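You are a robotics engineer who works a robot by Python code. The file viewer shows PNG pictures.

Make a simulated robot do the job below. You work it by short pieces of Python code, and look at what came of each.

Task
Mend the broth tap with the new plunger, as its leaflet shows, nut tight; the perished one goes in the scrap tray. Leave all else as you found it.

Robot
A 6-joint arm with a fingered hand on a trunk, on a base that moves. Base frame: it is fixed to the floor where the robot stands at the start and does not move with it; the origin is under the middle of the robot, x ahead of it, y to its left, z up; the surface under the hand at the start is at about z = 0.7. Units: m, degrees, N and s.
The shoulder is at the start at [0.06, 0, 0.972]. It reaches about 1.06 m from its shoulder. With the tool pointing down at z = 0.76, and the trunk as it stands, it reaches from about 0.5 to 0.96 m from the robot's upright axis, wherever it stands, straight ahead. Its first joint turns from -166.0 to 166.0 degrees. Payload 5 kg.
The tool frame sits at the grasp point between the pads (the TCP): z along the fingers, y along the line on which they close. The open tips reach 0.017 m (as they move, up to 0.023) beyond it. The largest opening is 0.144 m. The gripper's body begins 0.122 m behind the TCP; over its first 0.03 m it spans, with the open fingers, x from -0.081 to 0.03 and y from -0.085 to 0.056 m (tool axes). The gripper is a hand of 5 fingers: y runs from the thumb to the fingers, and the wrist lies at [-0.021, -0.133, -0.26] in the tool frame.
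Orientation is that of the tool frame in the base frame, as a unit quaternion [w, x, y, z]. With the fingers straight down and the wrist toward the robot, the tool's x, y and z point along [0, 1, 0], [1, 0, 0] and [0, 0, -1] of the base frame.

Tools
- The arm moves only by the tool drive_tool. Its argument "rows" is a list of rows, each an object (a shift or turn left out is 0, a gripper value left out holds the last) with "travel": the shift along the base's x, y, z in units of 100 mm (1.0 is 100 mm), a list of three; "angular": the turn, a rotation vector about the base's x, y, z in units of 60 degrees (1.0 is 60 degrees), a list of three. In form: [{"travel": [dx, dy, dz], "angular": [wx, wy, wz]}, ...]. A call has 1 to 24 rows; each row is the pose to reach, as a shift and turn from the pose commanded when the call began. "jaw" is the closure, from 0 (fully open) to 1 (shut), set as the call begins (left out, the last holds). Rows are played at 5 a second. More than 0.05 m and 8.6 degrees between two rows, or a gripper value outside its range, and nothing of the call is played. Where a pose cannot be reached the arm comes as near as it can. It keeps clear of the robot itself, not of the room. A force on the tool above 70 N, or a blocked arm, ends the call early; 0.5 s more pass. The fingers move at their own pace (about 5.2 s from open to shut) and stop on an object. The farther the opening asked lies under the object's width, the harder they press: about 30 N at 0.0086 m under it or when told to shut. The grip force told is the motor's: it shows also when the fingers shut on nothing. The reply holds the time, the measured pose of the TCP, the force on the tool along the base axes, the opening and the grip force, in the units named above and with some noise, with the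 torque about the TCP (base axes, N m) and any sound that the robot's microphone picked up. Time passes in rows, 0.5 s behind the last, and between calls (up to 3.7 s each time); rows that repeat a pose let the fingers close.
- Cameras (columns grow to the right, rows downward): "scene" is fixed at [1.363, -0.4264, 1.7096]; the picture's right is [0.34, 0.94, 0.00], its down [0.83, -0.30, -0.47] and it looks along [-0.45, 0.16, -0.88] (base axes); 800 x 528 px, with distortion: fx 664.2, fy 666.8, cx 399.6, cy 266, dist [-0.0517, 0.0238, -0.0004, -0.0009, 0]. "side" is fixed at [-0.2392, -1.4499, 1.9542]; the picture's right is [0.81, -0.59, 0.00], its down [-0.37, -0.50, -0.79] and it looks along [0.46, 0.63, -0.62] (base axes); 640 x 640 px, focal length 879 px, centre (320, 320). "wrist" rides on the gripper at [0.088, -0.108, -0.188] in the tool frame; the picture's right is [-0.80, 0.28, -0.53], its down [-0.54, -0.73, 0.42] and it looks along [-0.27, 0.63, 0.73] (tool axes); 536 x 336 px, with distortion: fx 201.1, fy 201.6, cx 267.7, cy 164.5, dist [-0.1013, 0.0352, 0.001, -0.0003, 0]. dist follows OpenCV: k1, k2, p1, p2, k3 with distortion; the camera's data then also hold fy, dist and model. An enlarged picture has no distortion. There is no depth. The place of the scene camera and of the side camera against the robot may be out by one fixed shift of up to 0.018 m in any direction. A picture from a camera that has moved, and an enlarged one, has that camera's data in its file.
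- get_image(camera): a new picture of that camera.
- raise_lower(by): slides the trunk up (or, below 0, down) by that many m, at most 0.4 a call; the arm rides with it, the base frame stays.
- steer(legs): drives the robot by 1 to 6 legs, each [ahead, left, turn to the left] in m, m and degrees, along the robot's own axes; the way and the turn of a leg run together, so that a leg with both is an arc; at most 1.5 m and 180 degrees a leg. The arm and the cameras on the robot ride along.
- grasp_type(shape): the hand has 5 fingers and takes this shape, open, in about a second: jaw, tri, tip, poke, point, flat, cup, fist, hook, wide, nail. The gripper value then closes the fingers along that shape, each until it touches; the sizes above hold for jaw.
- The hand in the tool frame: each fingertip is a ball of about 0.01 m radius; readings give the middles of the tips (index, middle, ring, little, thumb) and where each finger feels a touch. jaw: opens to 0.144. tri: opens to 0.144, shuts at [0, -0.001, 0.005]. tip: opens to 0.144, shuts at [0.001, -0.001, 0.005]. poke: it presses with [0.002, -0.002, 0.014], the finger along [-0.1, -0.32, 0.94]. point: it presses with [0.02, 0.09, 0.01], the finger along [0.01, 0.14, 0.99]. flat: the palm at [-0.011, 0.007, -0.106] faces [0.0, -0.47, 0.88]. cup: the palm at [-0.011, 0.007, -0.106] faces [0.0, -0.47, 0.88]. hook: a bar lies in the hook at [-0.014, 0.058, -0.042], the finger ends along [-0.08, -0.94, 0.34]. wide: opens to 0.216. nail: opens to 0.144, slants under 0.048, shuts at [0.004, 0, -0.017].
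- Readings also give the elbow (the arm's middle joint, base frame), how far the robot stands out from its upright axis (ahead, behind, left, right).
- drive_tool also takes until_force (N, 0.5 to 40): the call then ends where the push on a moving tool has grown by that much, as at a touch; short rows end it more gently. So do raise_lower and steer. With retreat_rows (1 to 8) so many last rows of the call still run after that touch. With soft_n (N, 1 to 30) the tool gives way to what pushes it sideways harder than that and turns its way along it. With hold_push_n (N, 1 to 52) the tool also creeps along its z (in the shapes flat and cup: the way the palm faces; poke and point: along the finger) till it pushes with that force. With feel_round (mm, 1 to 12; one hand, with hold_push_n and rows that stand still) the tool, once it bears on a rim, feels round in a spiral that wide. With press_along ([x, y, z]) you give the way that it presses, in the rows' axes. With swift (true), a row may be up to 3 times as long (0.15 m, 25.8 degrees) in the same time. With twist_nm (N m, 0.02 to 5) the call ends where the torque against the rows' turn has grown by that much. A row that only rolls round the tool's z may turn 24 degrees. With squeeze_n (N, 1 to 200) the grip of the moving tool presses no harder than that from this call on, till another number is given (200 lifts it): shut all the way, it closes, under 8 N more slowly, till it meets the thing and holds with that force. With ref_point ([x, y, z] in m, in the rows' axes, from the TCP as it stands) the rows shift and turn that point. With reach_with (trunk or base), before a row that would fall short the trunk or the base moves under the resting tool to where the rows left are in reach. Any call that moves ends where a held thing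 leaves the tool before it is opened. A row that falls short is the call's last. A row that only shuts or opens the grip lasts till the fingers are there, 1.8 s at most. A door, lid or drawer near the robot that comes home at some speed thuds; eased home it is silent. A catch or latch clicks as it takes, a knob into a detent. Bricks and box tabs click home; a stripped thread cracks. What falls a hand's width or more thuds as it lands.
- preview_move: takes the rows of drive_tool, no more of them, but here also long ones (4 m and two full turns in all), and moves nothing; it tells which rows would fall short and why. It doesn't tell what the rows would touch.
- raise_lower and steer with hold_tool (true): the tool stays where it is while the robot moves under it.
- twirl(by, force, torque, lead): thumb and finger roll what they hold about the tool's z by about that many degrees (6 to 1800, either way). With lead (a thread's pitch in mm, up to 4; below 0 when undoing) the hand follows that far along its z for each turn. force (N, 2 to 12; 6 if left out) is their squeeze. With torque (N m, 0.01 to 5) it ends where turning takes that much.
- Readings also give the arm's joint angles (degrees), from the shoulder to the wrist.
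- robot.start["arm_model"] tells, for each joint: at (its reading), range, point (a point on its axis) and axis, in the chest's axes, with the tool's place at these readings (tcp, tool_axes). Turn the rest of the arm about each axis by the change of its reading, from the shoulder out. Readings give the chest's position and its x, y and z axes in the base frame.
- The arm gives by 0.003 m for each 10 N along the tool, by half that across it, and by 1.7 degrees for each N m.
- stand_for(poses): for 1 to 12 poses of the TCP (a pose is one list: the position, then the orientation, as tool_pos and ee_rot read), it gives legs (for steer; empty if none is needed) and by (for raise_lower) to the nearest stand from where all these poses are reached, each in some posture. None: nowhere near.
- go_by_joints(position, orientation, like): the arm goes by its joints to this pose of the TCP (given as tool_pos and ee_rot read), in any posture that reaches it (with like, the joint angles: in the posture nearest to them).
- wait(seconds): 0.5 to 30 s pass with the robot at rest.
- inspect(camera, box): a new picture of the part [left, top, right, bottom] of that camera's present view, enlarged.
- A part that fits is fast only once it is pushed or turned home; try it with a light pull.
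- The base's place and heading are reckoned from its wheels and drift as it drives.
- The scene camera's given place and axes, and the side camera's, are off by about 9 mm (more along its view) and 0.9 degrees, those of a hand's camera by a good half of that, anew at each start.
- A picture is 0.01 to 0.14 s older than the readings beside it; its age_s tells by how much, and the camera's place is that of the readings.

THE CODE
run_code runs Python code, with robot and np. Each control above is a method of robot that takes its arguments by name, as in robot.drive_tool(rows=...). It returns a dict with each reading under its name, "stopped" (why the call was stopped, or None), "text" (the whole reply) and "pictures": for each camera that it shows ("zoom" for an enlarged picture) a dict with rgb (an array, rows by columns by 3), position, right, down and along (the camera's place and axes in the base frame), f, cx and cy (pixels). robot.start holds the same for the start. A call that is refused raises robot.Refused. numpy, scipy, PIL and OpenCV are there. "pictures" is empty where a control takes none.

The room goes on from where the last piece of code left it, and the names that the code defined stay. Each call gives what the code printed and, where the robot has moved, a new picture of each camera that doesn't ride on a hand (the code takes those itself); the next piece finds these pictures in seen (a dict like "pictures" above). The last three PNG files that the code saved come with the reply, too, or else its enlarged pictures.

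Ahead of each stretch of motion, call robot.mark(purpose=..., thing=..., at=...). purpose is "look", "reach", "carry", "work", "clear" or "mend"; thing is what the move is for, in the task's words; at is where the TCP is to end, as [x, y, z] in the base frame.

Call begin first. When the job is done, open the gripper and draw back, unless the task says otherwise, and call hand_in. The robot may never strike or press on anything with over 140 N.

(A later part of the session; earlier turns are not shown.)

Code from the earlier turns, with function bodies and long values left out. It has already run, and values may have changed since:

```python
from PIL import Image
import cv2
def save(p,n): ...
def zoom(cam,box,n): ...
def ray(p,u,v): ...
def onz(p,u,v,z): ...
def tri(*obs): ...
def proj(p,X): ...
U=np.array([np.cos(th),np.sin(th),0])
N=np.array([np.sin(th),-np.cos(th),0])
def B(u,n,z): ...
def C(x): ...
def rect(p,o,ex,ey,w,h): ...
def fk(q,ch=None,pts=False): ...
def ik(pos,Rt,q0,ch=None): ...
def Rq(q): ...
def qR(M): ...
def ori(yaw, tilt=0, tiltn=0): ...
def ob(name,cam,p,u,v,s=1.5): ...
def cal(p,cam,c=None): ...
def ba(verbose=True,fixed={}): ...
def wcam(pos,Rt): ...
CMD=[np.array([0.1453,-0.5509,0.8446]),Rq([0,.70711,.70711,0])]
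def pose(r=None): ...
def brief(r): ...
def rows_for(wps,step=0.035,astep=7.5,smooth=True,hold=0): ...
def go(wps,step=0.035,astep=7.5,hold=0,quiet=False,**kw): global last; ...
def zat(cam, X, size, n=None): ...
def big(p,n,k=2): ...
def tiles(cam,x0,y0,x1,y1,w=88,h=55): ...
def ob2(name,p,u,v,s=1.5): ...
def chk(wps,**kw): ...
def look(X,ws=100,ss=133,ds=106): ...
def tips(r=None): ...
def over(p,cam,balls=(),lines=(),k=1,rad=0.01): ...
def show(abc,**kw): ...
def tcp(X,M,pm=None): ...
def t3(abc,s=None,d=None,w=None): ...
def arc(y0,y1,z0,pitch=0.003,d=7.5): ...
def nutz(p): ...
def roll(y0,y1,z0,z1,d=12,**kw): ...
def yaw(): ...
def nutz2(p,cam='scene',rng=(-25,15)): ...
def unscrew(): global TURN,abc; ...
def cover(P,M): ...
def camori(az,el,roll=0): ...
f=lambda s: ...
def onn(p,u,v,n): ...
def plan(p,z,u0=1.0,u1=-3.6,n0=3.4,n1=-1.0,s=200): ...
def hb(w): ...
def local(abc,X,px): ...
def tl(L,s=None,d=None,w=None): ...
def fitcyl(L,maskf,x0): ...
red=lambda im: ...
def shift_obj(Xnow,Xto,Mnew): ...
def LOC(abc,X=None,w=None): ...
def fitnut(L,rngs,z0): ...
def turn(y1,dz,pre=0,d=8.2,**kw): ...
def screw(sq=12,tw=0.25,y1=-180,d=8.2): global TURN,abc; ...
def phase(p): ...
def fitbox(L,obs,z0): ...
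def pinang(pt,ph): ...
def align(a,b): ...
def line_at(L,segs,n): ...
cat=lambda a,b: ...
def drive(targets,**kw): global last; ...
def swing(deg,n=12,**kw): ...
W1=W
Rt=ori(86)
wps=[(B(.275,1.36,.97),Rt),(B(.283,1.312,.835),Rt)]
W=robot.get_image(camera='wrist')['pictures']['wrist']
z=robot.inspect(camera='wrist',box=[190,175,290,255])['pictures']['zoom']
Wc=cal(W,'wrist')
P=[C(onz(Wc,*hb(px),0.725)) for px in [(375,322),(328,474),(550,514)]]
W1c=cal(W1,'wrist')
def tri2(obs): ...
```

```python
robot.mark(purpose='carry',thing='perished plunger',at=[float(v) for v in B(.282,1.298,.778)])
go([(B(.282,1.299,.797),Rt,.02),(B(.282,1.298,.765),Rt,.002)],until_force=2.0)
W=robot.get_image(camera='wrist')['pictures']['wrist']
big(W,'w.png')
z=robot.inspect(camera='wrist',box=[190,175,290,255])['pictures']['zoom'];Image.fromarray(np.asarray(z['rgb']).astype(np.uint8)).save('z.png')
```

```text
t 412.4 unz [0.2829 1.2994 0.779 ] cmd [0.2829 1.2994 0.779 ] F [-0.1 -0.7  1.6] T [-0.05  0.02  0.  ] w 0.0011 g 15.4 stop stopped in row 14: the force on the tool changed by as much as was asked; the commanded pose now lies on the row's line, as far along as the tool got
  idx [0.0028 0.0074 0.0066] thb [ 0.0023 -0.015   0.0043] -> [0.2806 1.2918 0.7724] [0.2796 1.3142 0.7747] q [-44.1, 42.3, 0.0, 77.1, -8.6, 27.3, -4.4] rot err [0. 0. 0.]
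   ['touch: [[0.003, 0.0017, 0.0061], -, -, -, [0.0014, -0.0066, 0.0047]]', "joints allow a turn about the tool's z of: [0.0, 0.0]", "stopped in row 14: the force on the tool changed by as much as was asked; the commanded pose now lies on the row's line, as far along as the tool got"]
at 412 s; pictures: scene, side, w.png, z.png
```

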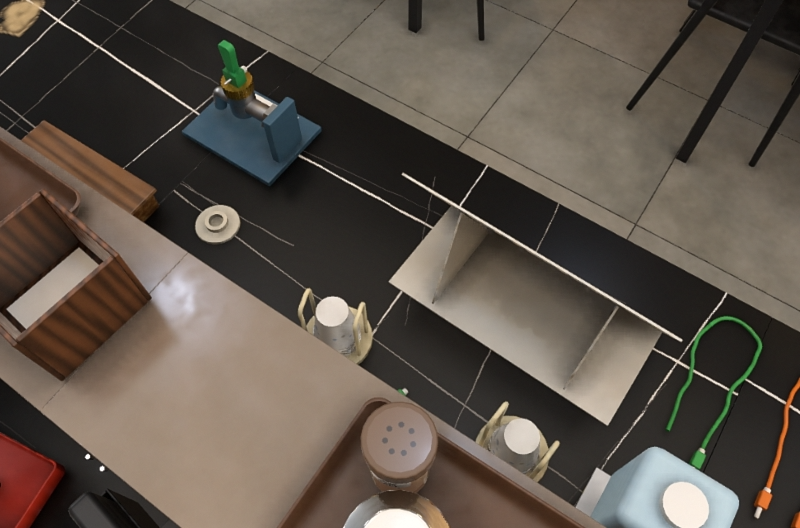

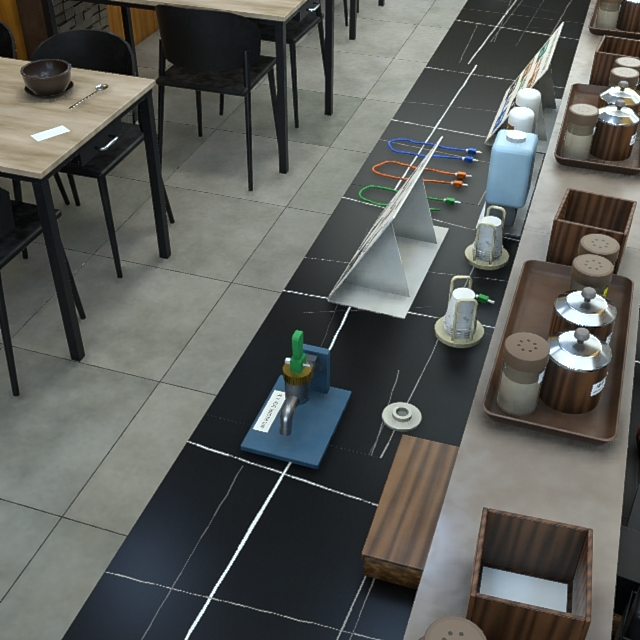

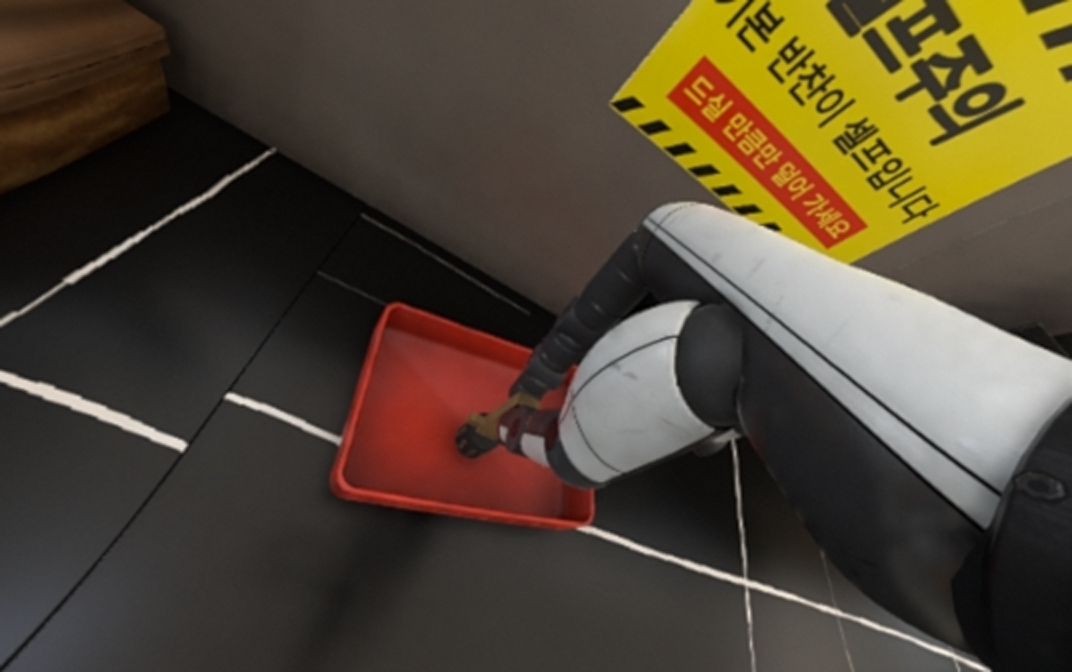

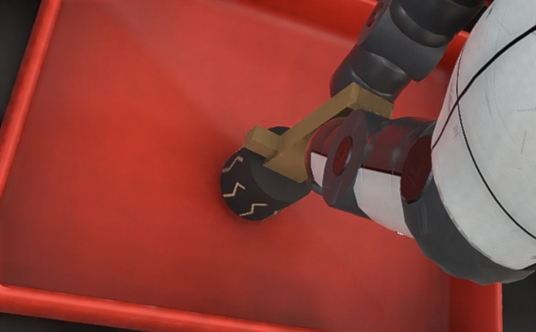

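```python
robot.mark(purpose='clear',thing='perished plunger',at=[float(v) for v in B(.272,1.44,.97)])
last=robot.drive_tool(rows=[{'travel':[0,0,0]}],jaw=0.72);brief(last)
print(last['width'],last['grip_force'])
if last['width']>0.025:
    go([(B(.282,1.30,.84),Rt,.02),(B(.278,1.35,.91),Rt),(B(.272,1.44,.97),Rt)],jaw=0.3)
W=robot.get_image(camera='wrist')['pictures']['wrist']
big(W,'w.png')
px=proj(cal(W,'wrist'),B(.282,1.298,.73));print(px)
u0,v0=[int(v) for v in np.ravel(px)[:2]]
z=robot.inspect(camera='wrist',box=[u0-50,v0-35,u0+50,v0+35])['pictures']['zoom'];Image.fromarray(np.asarray(z['rgb']).astype(np.uint8)).save('z.png')
```

```text
t 414.3 unz [0.2829 1.2994 0.7786] cmd [0.2829 1.2994 0.779 ] F [-0.9 -0.5  0.5] T [-0.05  0.   -0.01] w 0.0406 g 0.2 stop None
  idx [-0.0002  0.0314  0.0067] thb [ 0.0002 -0.0321  0.004 ] -> [0.2854 1.2681 0.7719] [0.2804 1.3314 0.7746] q [-44.1, 42.3, 0.0, 77.1, -8.6, 27.2, -4.4] rot err [0. 0. 0.]
   ['mean force: [-0.11, 0.05, 0.37]', "joints allow a turn about the tool's z of: [0.0, 0.0]"]
0.0406 0.2
t 416.7 unz [0.2718 1.4389 0.9691] cmd [0.272 1.44  0.97 ] F [-1.3  0.7 -0.2] T [-0.03  0.03  0.  ] w 0.0996 g 0.1 stop None
  idx [0.0004 0.0603 0.0063] thb [ 0.0002 -0.0619  0.004 ] -> [0.2757 1.3787 0.9629] [0.2672 1.5006 0.965 ] q [-44.5, 9.8, 0.0, 97.3, -12.3, 41.5, -8.1] rot err [ 0.1  0.  -0.1]
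   ["joints allow a turn about the tool's z of: [120.0, -110.0]"]
[[231.372 183.145]]
at 417 s; pictures: scene, side, w.png, z.png
```

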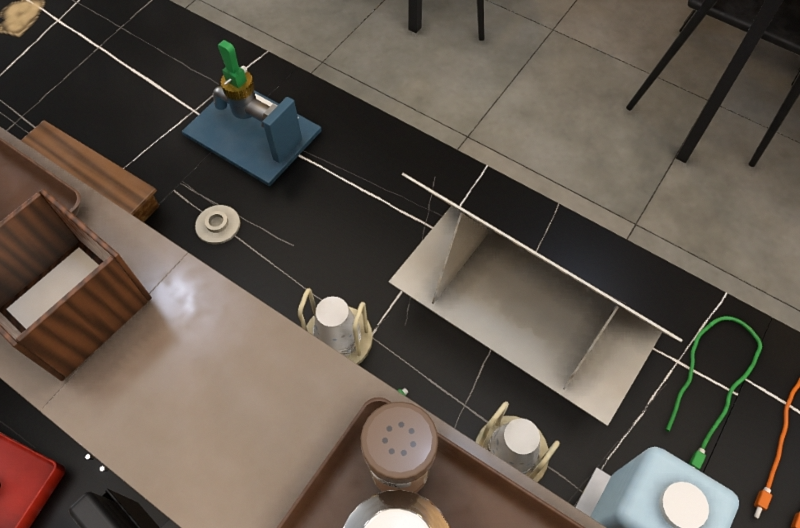

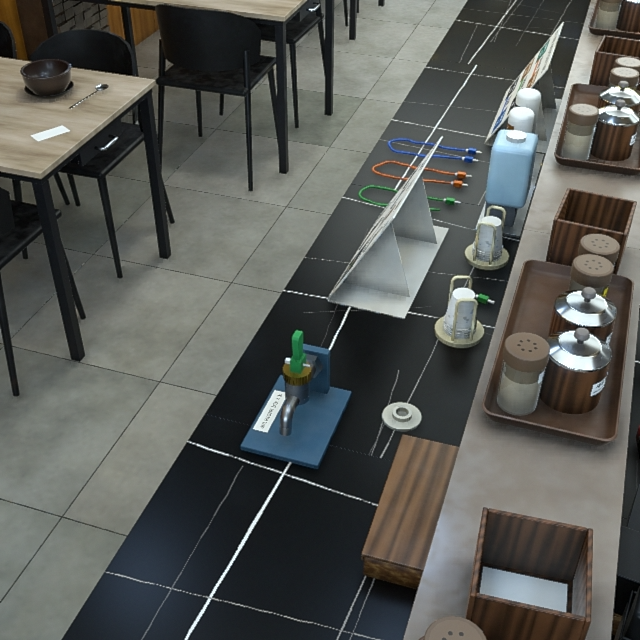

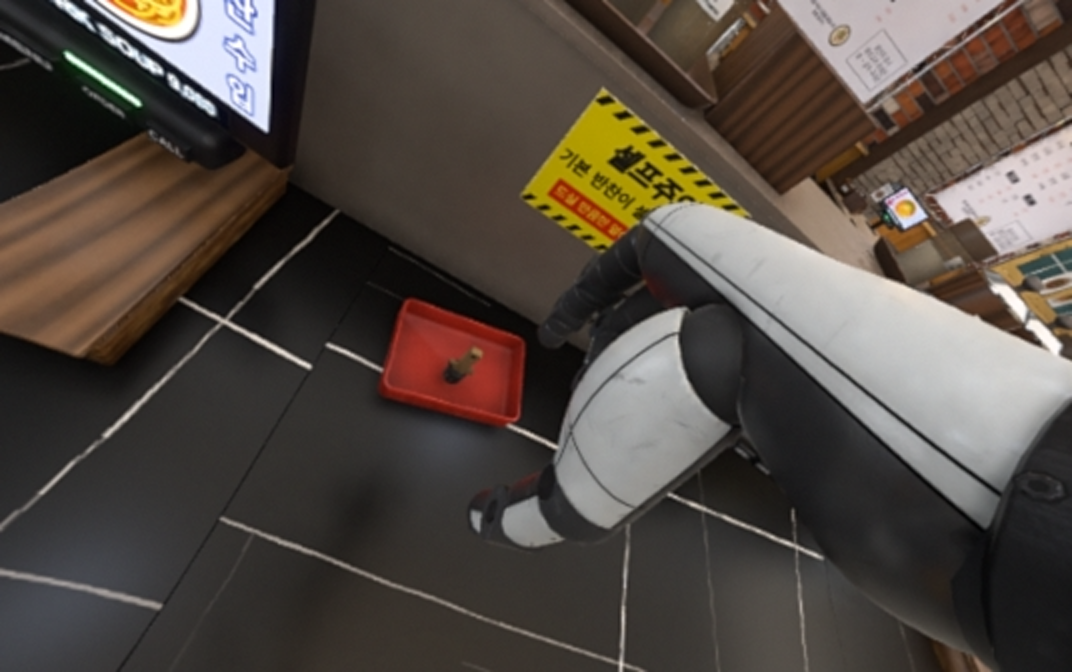

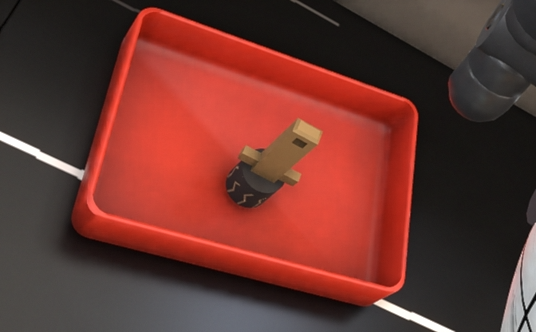

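```python
S=robot.get_image(camera='scene')['pictures']['scene'];D=robot.get_image(camera='side')['pictures']['side']
P0=robot.start['pictures']
a=lambda p:np.asarray(p['rgb']).astype(np.uint8)
Image.fromarray(np.hstack([a(P0['scene']),a(S)])).save('c1.png')
Image.fromarray(np.hstack([a(P0['side']),a(D)])).save('c2.png')
z1=a(robot.inspect(camera='scene',box=[170,30,320,135])['pictures']['zoom'])
z2=a(robot.inspect(camera='side',box=[240,320,360,440])['pictures']['zoom'])
z2=cv2.resize(z2,(z1.shape[0],z1.shape[0]))
Image.fromarray(np.hstack([z1,z2])).save('c3.png')
```

```text
at 417 s; pictures: c1.png, c2.png, c3.png
```

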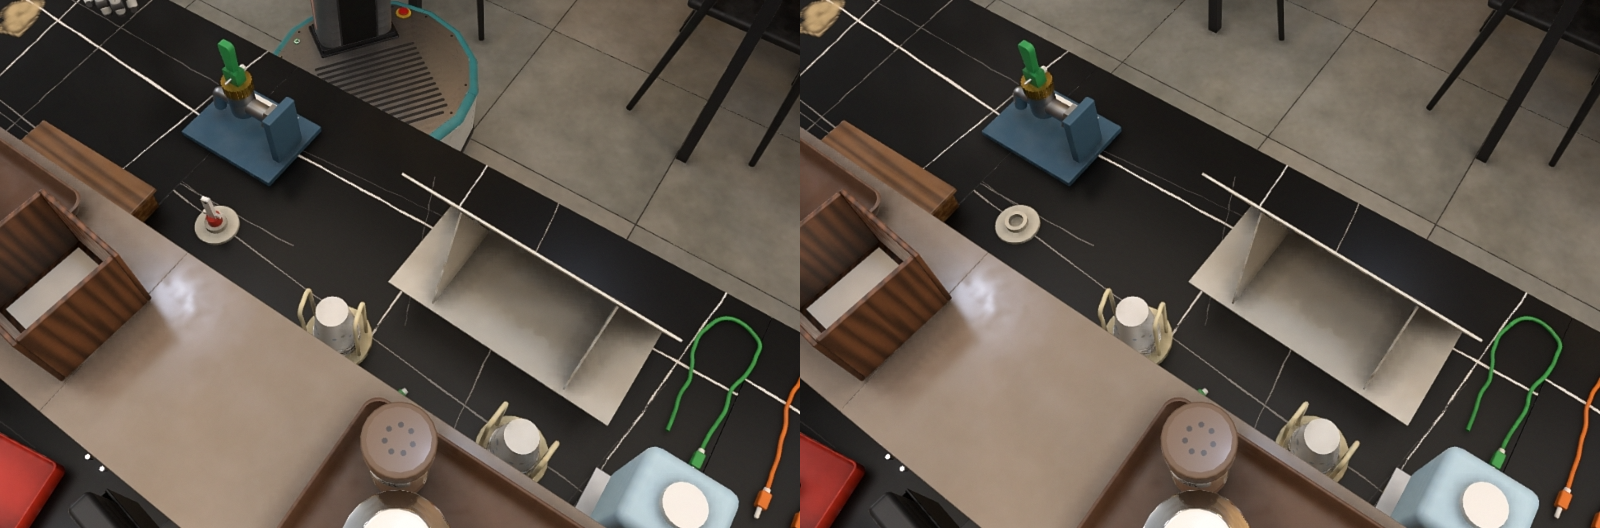

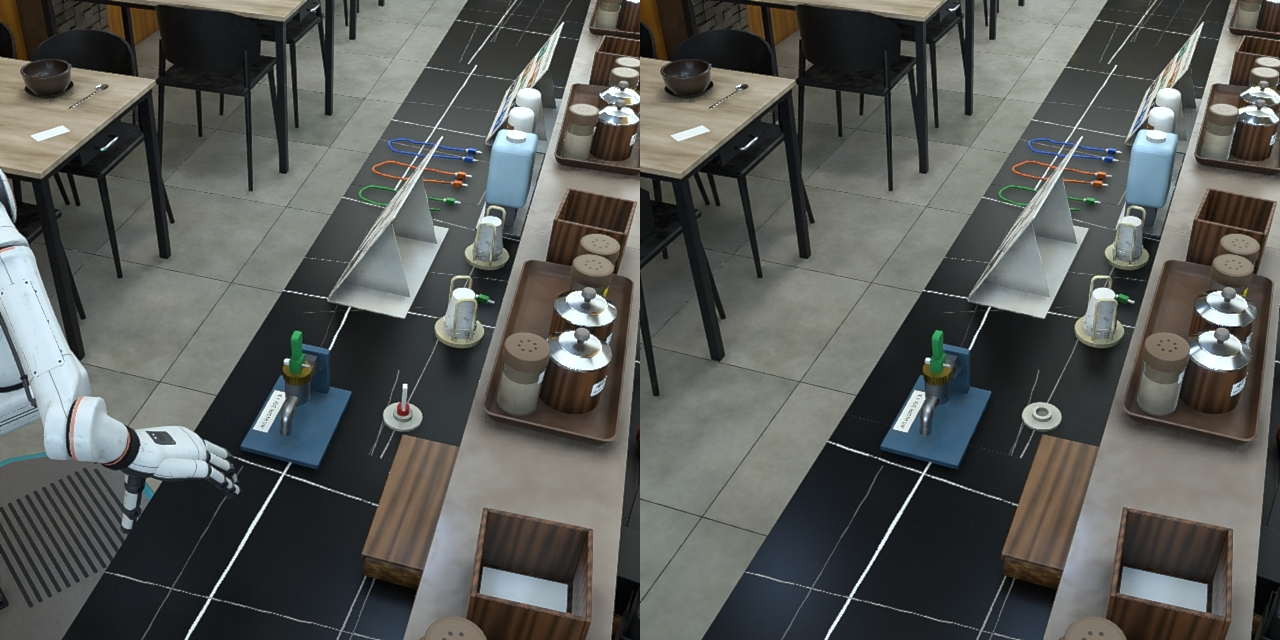

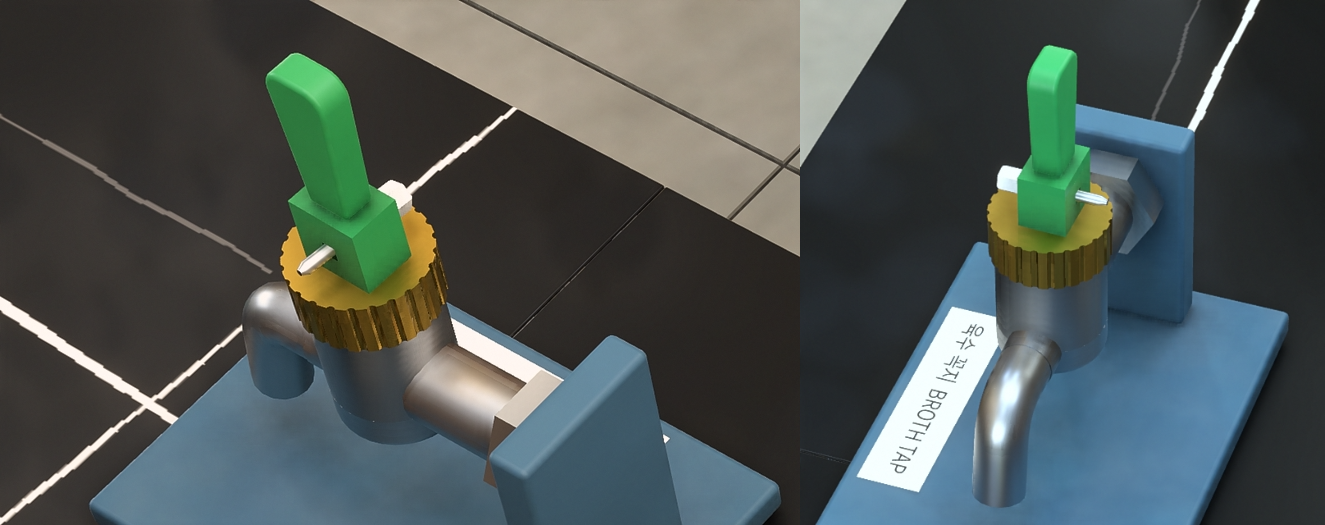

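Request:
hand_in()

```text
Handed in.
```

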